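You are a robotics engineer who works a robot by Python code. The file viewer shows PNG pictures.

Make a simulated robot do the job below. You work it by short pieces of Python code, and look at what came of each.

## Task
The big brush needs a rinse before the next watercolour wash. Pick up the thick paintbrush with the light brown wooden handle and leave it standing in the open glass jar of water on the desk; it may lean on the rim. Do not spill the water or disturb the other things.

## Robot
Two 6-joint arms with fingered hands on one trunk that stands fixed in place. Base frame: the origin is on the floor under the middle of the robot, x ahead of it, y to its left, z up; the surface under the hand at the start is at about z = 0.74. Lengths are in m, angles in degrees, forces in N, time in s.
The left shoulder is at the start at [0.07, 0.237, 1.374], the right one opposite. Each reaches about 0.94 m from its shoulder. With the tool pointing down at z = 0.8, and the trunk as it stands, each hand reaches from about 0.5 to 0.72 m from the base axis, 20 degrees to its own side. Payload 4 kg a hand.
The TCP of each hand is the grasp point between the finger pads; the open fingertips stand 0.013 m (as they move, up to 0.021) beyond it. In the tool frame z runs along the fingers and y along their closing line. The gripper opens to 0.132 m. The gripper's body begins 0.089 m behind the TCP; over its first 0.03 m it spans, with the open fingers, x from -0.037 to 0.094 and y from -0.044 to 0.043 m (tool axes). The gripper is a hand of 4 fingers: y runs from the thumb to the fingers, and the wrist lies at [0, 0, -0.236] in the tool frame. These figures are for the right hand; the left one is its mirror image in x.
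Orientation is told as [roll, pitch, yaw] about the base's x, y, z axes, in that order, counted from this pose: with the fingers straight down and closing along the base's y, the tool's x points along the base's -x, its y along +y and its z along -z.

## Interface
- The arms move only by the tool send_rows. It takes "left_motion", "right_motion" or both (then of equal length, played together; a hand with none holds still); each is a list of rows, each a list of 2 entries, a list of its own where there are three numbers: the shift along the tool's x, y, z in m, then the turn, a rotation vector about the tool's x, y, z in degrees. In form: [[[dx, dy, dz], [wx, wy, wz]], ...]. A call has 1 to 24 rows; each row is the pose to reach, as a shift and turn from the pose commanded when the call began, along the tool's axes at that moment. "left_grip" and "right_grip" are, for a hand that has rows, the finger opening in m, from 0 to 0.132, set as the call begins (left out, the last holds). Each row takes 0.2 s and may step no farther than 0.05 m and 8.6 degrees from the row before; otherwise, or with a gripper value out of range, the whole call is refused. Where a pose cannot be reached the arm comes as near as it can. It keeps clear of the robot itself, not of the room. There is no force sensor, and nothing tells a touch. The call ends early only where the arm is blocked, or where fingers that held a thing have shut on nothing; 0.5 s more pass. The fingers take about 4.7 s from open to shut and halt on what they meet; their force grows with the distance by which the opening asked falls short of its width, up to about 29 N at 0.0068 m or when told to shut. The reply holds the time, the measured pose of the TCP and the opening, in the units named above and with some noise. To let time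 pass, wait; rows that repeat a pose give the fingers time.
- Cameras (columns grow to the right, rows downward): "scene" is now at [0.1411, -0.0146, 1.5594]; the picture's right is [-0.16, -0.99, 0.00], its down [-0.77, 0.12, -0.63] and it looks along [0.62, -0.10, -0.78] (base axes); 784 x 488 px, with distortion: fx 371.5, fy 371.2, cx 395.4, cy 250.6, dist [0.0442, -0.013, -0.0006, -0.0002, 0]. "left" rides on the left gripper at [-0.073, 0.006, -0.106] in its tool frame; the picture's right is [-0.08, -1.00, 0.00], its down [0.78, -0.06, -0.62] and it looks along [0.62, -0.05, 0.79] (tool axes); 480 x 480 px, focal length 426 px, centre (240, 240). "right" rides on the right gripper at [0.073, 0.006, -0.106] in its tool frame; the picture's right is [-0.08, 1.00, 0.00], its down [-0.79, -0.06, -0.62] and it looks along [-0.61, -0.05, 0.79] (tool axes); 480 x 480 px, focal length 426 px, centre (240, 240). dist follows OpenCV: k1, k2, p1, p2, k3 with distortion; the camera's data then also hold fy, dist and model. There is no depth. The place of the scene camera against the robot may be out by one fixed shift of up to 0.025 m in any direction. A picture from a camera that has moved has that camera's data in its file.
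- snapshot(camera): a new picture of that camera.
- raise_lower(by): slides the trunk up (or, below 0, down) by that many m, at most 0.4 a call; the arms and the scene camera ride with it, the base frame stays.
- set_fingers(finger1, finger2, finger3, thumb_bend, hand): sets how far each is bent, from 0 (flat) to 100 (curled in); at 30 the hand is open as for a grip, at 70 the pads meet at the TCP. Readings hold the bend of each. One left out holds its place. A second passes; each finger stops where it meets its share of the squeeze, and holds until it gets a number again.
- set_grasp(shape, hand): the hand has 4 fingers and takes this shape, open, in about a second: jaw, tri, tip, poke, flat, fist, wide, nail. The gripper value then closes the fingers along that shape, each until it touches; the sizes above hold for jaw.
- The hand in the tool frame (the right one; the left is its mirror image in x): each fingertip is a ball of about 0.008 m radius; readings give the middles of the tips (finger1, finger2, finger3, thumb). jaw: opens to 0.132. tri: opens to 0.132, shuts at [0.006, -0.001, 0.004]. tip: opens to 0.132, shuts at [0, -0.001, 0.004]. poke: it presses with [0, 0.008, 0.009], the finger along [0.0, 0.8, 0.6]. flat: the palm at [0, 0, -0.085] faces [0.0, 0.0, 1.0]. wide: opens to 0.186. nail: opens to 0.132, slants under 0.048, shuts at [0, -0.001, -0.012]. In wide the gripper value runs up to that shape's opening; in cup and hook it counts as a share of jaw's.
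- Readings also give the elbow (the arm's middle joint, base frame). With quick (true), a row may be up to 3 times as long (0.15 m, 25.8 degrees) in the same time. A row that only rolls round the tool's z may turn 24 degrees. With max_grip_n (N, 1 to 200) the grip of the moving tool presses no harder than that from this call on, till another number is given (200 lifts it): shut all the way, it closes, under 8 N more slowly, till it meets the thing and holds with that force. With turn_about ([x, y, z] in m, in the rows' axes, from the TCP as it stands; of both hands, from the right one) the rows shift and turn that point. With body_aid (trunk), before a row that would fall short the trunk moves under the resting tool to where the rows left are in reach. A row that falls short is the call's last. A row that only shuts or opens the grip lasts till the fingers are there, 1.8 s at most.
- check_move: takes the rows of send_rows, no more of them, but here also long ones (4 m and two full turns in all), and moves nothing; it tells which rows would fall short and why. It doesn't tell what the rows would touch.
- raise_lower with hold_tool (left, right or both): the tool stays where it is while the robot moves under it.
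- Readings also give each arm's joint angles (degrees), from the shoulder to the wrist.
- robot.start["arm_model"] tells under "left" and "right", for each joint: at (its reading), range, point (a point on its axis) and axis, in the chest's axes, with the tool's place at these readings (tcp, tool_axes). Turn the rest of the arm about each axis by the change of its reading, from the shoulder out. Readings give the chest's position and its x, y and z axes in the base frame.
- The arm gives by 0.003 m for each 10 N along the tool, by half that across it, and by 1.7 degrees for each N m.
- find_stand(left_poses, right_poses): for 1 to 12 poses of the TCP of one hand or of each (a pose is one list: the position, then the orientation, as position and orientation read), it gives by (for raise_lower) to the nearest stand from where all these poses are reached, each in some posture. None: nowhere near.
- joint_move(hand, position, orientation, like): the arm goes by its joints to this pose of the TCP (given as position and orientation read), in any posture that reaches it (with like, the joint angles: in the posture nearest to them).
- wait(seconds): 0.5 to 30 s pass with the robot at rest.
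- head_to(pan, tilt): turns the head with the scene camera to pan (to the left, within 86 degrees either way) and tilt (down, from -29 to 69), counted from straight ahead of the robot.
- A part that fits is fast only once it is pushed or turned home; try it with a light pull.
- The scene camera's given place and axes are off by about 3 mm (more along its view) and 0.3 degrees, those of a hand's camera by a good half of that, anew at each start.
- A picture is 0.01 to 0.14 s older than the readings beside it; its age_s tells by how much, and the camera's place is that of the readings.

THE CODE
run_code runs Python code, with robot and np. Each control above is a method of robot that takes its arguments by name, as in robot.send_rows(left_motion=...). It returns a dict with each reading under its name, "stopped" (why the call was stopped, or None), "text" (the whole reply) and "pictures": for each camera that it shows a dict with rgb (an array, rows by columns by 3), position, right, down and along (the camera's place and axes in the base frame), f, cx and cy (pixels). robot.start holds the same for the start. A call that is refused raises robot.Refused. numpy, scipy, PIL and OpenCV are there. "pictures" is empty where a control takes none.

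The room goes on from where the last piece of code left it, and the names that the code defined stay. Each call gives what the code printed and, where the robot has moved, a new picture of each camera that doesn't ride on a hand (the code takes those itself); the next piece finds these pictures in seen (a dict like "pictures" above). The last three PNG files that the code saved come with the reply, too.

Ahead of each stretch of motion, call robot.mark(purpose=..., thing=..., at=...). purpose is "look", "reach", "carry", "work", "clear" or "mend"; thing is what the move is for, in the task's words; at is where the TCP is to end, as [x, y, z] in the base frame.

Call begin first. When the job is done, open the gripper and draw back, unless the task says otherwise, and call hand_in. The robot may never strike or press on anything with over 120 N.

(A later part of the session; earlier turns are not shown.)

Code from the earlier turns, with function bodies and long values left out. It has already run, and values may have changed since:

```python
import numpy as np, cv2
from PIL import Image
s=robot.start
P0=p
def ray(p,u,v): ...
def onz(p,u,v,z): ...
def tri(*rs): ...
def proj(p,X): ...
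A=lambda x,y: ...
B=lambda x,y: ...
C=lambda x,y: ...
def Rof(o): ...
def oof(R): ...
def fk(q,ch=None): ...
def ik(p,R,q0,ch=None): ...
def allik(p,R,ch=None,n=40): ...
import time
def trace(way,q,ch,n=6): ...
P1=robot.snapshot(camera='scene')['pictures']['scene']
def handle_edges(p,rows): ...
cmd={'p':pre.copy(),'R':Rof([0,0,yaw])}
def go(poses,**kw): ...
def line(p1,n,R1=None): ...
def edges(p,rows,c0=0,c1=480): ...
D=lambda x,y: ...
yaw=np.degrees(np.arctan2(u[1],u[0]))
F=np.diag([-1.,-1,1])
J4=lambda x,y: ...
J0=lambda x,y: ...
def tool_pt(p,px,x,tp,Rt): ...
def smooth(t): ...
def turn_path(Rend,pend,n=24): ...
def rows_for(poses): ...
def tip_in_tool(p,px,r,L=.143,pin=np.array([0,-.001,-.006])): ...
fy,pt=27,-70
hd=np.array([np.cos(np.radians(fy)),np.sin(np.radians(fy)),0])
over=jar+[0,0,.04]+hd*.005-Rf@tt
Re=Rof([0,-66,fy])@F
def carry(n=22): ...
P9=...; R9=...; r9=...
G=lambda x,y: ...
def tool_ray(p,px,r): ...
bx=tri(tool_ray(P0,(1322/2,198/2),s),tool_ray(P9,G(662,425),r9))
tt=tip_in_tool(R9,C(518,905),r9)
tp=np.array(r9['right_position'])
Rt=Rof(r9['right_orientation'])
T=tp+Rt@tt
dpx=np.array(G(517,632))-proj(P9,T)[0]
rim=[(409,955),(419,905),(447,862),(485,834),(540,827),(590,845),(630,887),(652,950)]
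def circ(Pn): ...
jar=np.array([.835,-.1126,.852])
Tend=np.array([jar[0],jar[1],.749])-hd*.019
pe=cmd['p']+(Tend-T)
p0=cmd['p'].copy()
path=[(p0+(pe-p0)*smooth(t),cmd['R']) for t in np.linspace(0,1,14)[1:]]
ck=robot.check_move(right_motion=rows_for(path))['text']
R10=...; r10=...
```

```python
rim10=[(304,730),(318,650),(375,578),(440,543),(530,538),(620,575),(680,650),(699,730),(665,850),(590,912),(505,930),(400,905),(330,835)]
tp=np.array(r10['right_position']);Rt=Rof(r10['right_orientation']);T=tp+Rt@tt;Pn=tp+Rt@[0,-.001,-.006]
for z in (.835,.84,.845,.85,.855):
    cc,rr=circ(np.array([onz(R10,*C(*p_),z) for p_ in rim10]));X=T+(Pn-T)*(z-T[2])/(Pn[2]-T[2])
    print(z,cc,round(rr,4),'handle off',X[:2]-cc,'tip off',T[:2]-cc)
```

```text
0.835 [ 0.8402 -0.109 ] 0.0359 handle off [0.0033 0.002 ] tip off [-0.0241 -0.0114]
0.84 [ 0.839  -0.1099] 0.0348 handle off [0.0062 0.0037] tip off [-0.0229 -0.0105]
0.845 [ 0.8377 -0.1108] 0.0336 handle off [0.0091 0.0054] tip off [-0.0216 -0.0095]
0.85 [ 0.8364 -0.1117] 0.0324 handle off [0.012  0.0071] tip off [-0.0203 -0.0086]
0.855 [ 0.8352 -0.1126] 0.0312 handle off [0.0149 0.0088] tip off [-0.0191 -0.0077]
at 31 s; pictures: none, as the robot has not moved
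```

```python
Re=Rof([0,-67,fy])@F
Tc=cmd['p']+cmd['R']@tt+[0,0,-.004]+hd*.001
pe=Tc-Re@tt
robot.mark(purpose='carry',thing='thick paintbrush, into the open glass jar of water',at=[float(x) for x in pe])
r=go(line(pe,3,Re))
p0=cmd['p'].copy();pb=p0-hd*.12+[0,-.02,.07]
path=[(p0,Re)]*4+[(p0+(pb-p0)*smooth(t),Re) for t in np.linspace(0,1,12)[1:]]
ck=robot.check_move(right_motion=rows_for(path))['text'];print(ck)
if ck.startswith('every row') and r['stopped'] is None:
    robot.mark(purpose='clear',thing='thick paintbrush standing in the jar',at=[float(x) for x in pb])
    r=go(path,right_grip=.10)
    R11=robot.snapshot(camera='right')['pictures']['right']
    P11=robot.snapshot(camera='scene')['pictures']['scene']
    Image.fromarray(R11['rgb']).resize((960,960),Image.LANCZOS).save('c.png')
    Image.fromarray(P11['rgb']).crop((300,70,480,250)).resize((1080,1080),Image.LANCZOS).save('a.png')
```

```text
stopped None | aim [ 0.8716 -0.0947  0.8757] [   0.   67. -153.]
time_s: 31.8
right_position: [0.8715, -0.0937, 0.8737]
right_orientation: [-0.3, 67.0, -153.2]
right_gripper_width: 0.0027
right_shape: nail
right_bend: [13.0, 75.0, 20.0, 89.0]
right_fingertips: [[0.0236, 0.0913, -0.0025], [0.0004, 0.0085, -0.0108], [-0.0225, 0.0839, 0.0013], [0.0004, -0.0117, -0.0127]]
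right_joint angles: [42.9, -4.0, 0.0, 47.8, -139.6, 33.6, -138.1]
right_elbow: [0.3356, -0.2115, 0.9942]
right joints allow a turn about the tool's z of: [310.0, -30.0]
trunk travel left (down, up): [-0.716, 0.224]
chest position: [-0.0, -0.0003, 1.2358]
head pan, tilt: [-9.1, 51.2]
every row is in reach
right fingertips at the last pose, as now bent (base frame): [[0.811, -0.247, 0.968], [0.759, -0.181, 0.95], [0.796, -0.248, 0.924], [0.748, -0.164, 0.951]]
stopped None | aim [ 0.7647 -0.1691  0.9457] [   0.   67. -153.]
time_s: 37.4
right_position: [0.7633, -0.1683, 0.9463]
right_orientation: [-0.3, 67.0, -153.2]
right_gripper_width: 0.0993
right_shape: nail
right_bend: [1.0, 40.0, 2.0, 40.0]
right_fingertips: [[0.0228, 0.1023, -0.012], [-0.0001, 0.0574, 0.0051], [-0.0228, 0.101, -0.0103], [0.0002, -0.0597, 0.0039]]
right_joint angles: [24.5, 4.5, 0.0, 90.4, -144.6, 54.6, -120.3]
right_elbow: [0.2466, -0.2665, 0.9214]
right joints allow a turn about the tool's z of: [290.0, -50.0]
trunk travel left (down, up): [-0.716, 0.224]
chest position: [0.0001, -0.0002, 1.2359]
head pan, tilt: [-9.1, 51.2]
at 37 s; pictures: scene, c.png, a.png
```

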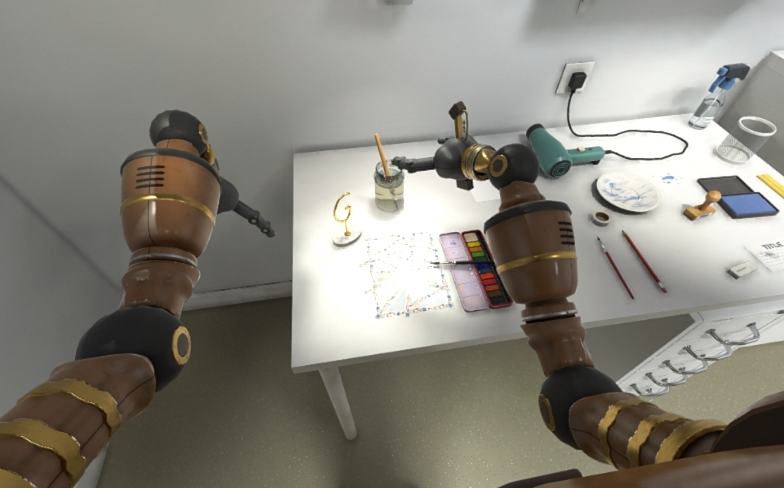

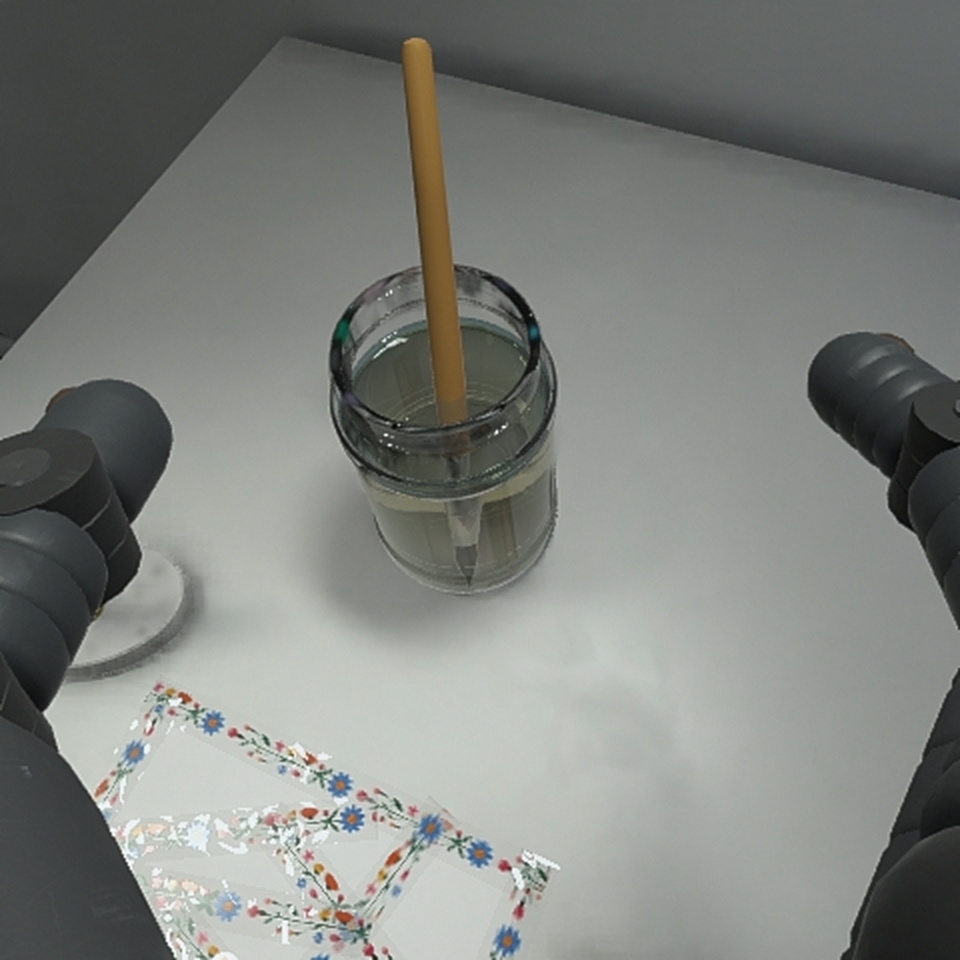

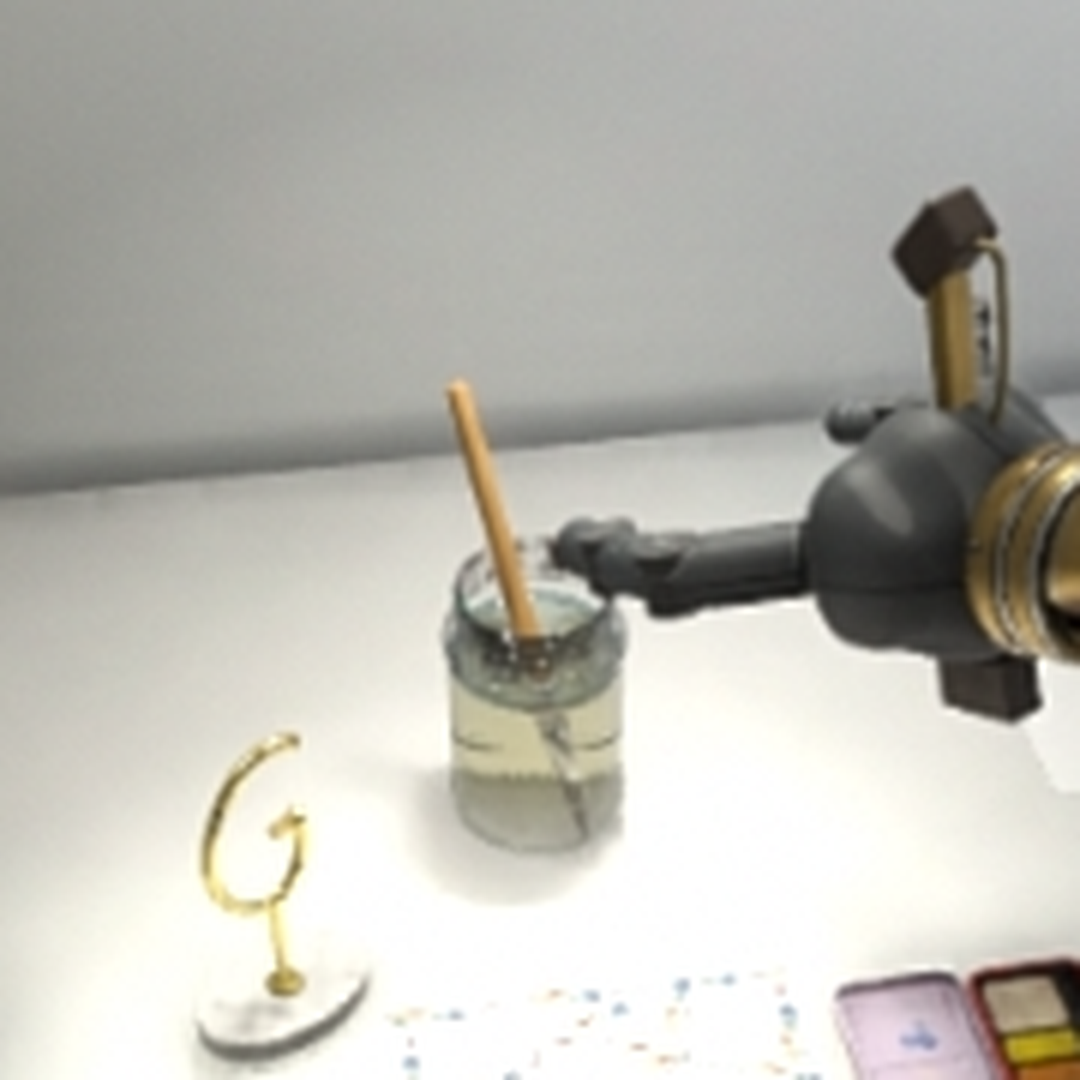

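```python
time.sleep(2)
R12=robot.snapshot(camera='right')['pictures']['right']
P12=robot.snapshot(camera='scene')['pictures']['scene']
print(edges(R11,range(30,130,30),180,260));print(edges(R12,range(30,130,30),180,260))
Image.fromarray(np.vstack([P1['rgb'][90:380,270:784],P12['rgb'][90:380,270:784]])).resize((1028,1160),Image.LANCZOS).save('a.png')
```

```text
[(30, np.float64(200.5), np.float64(215.5)), (60, np.float64(203.5), np.float64(218.5)), (90, np.float64(206.5), np.float64(221.5)), (120, np.float64(209.5), np.float64(224.5))]
[(30, np.float64(200.5), np.float64(215.5)), (60, np.float64(203.5), np.float64(218.5)), (90, np.float64(206.5), np.float64(221.5)), (120, np.float64(209.5), np.float64(224.5))]
at 37 s; pictures: a.png
```

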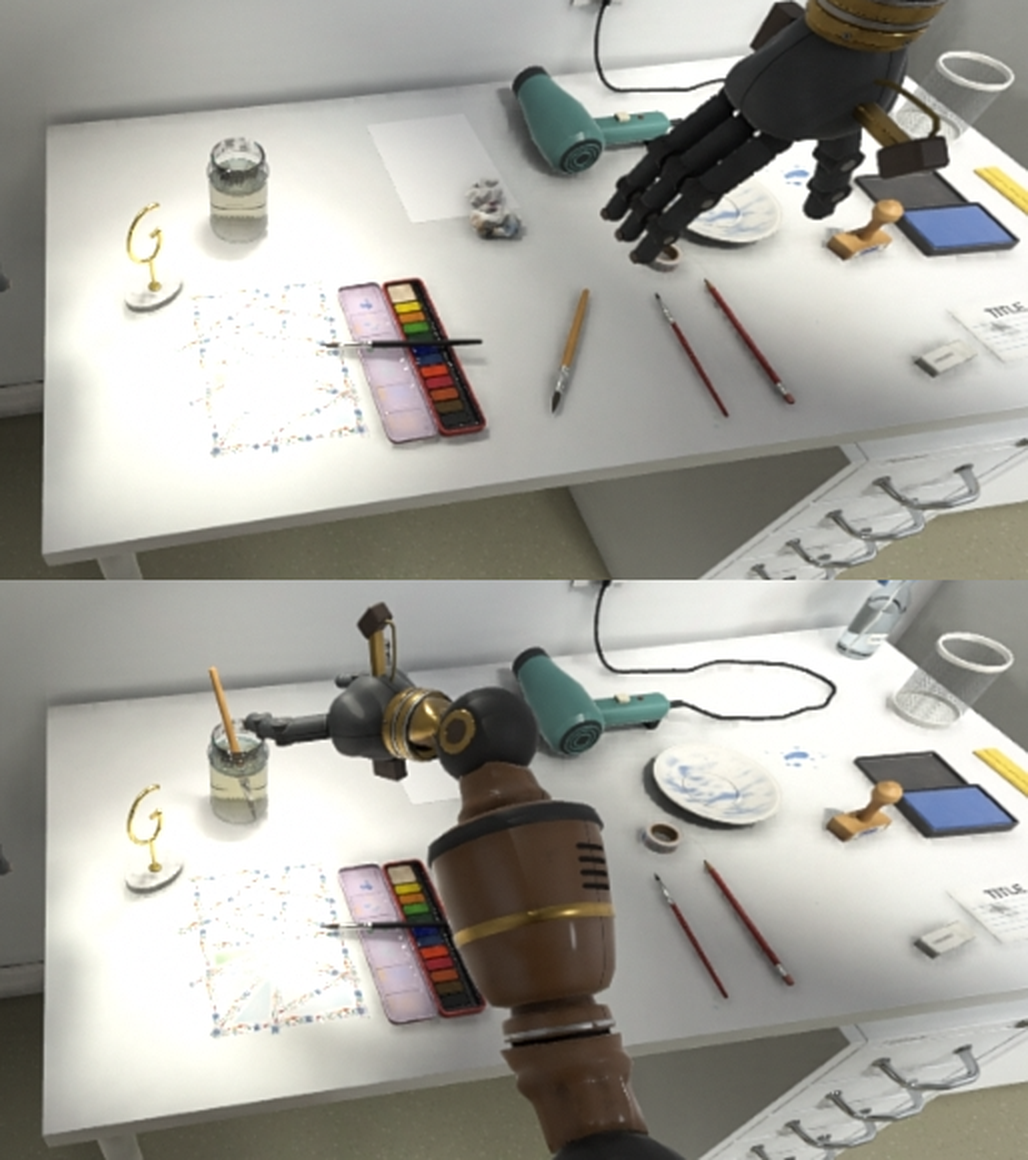

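Request:
hand_in()

```text
Handed in.
```

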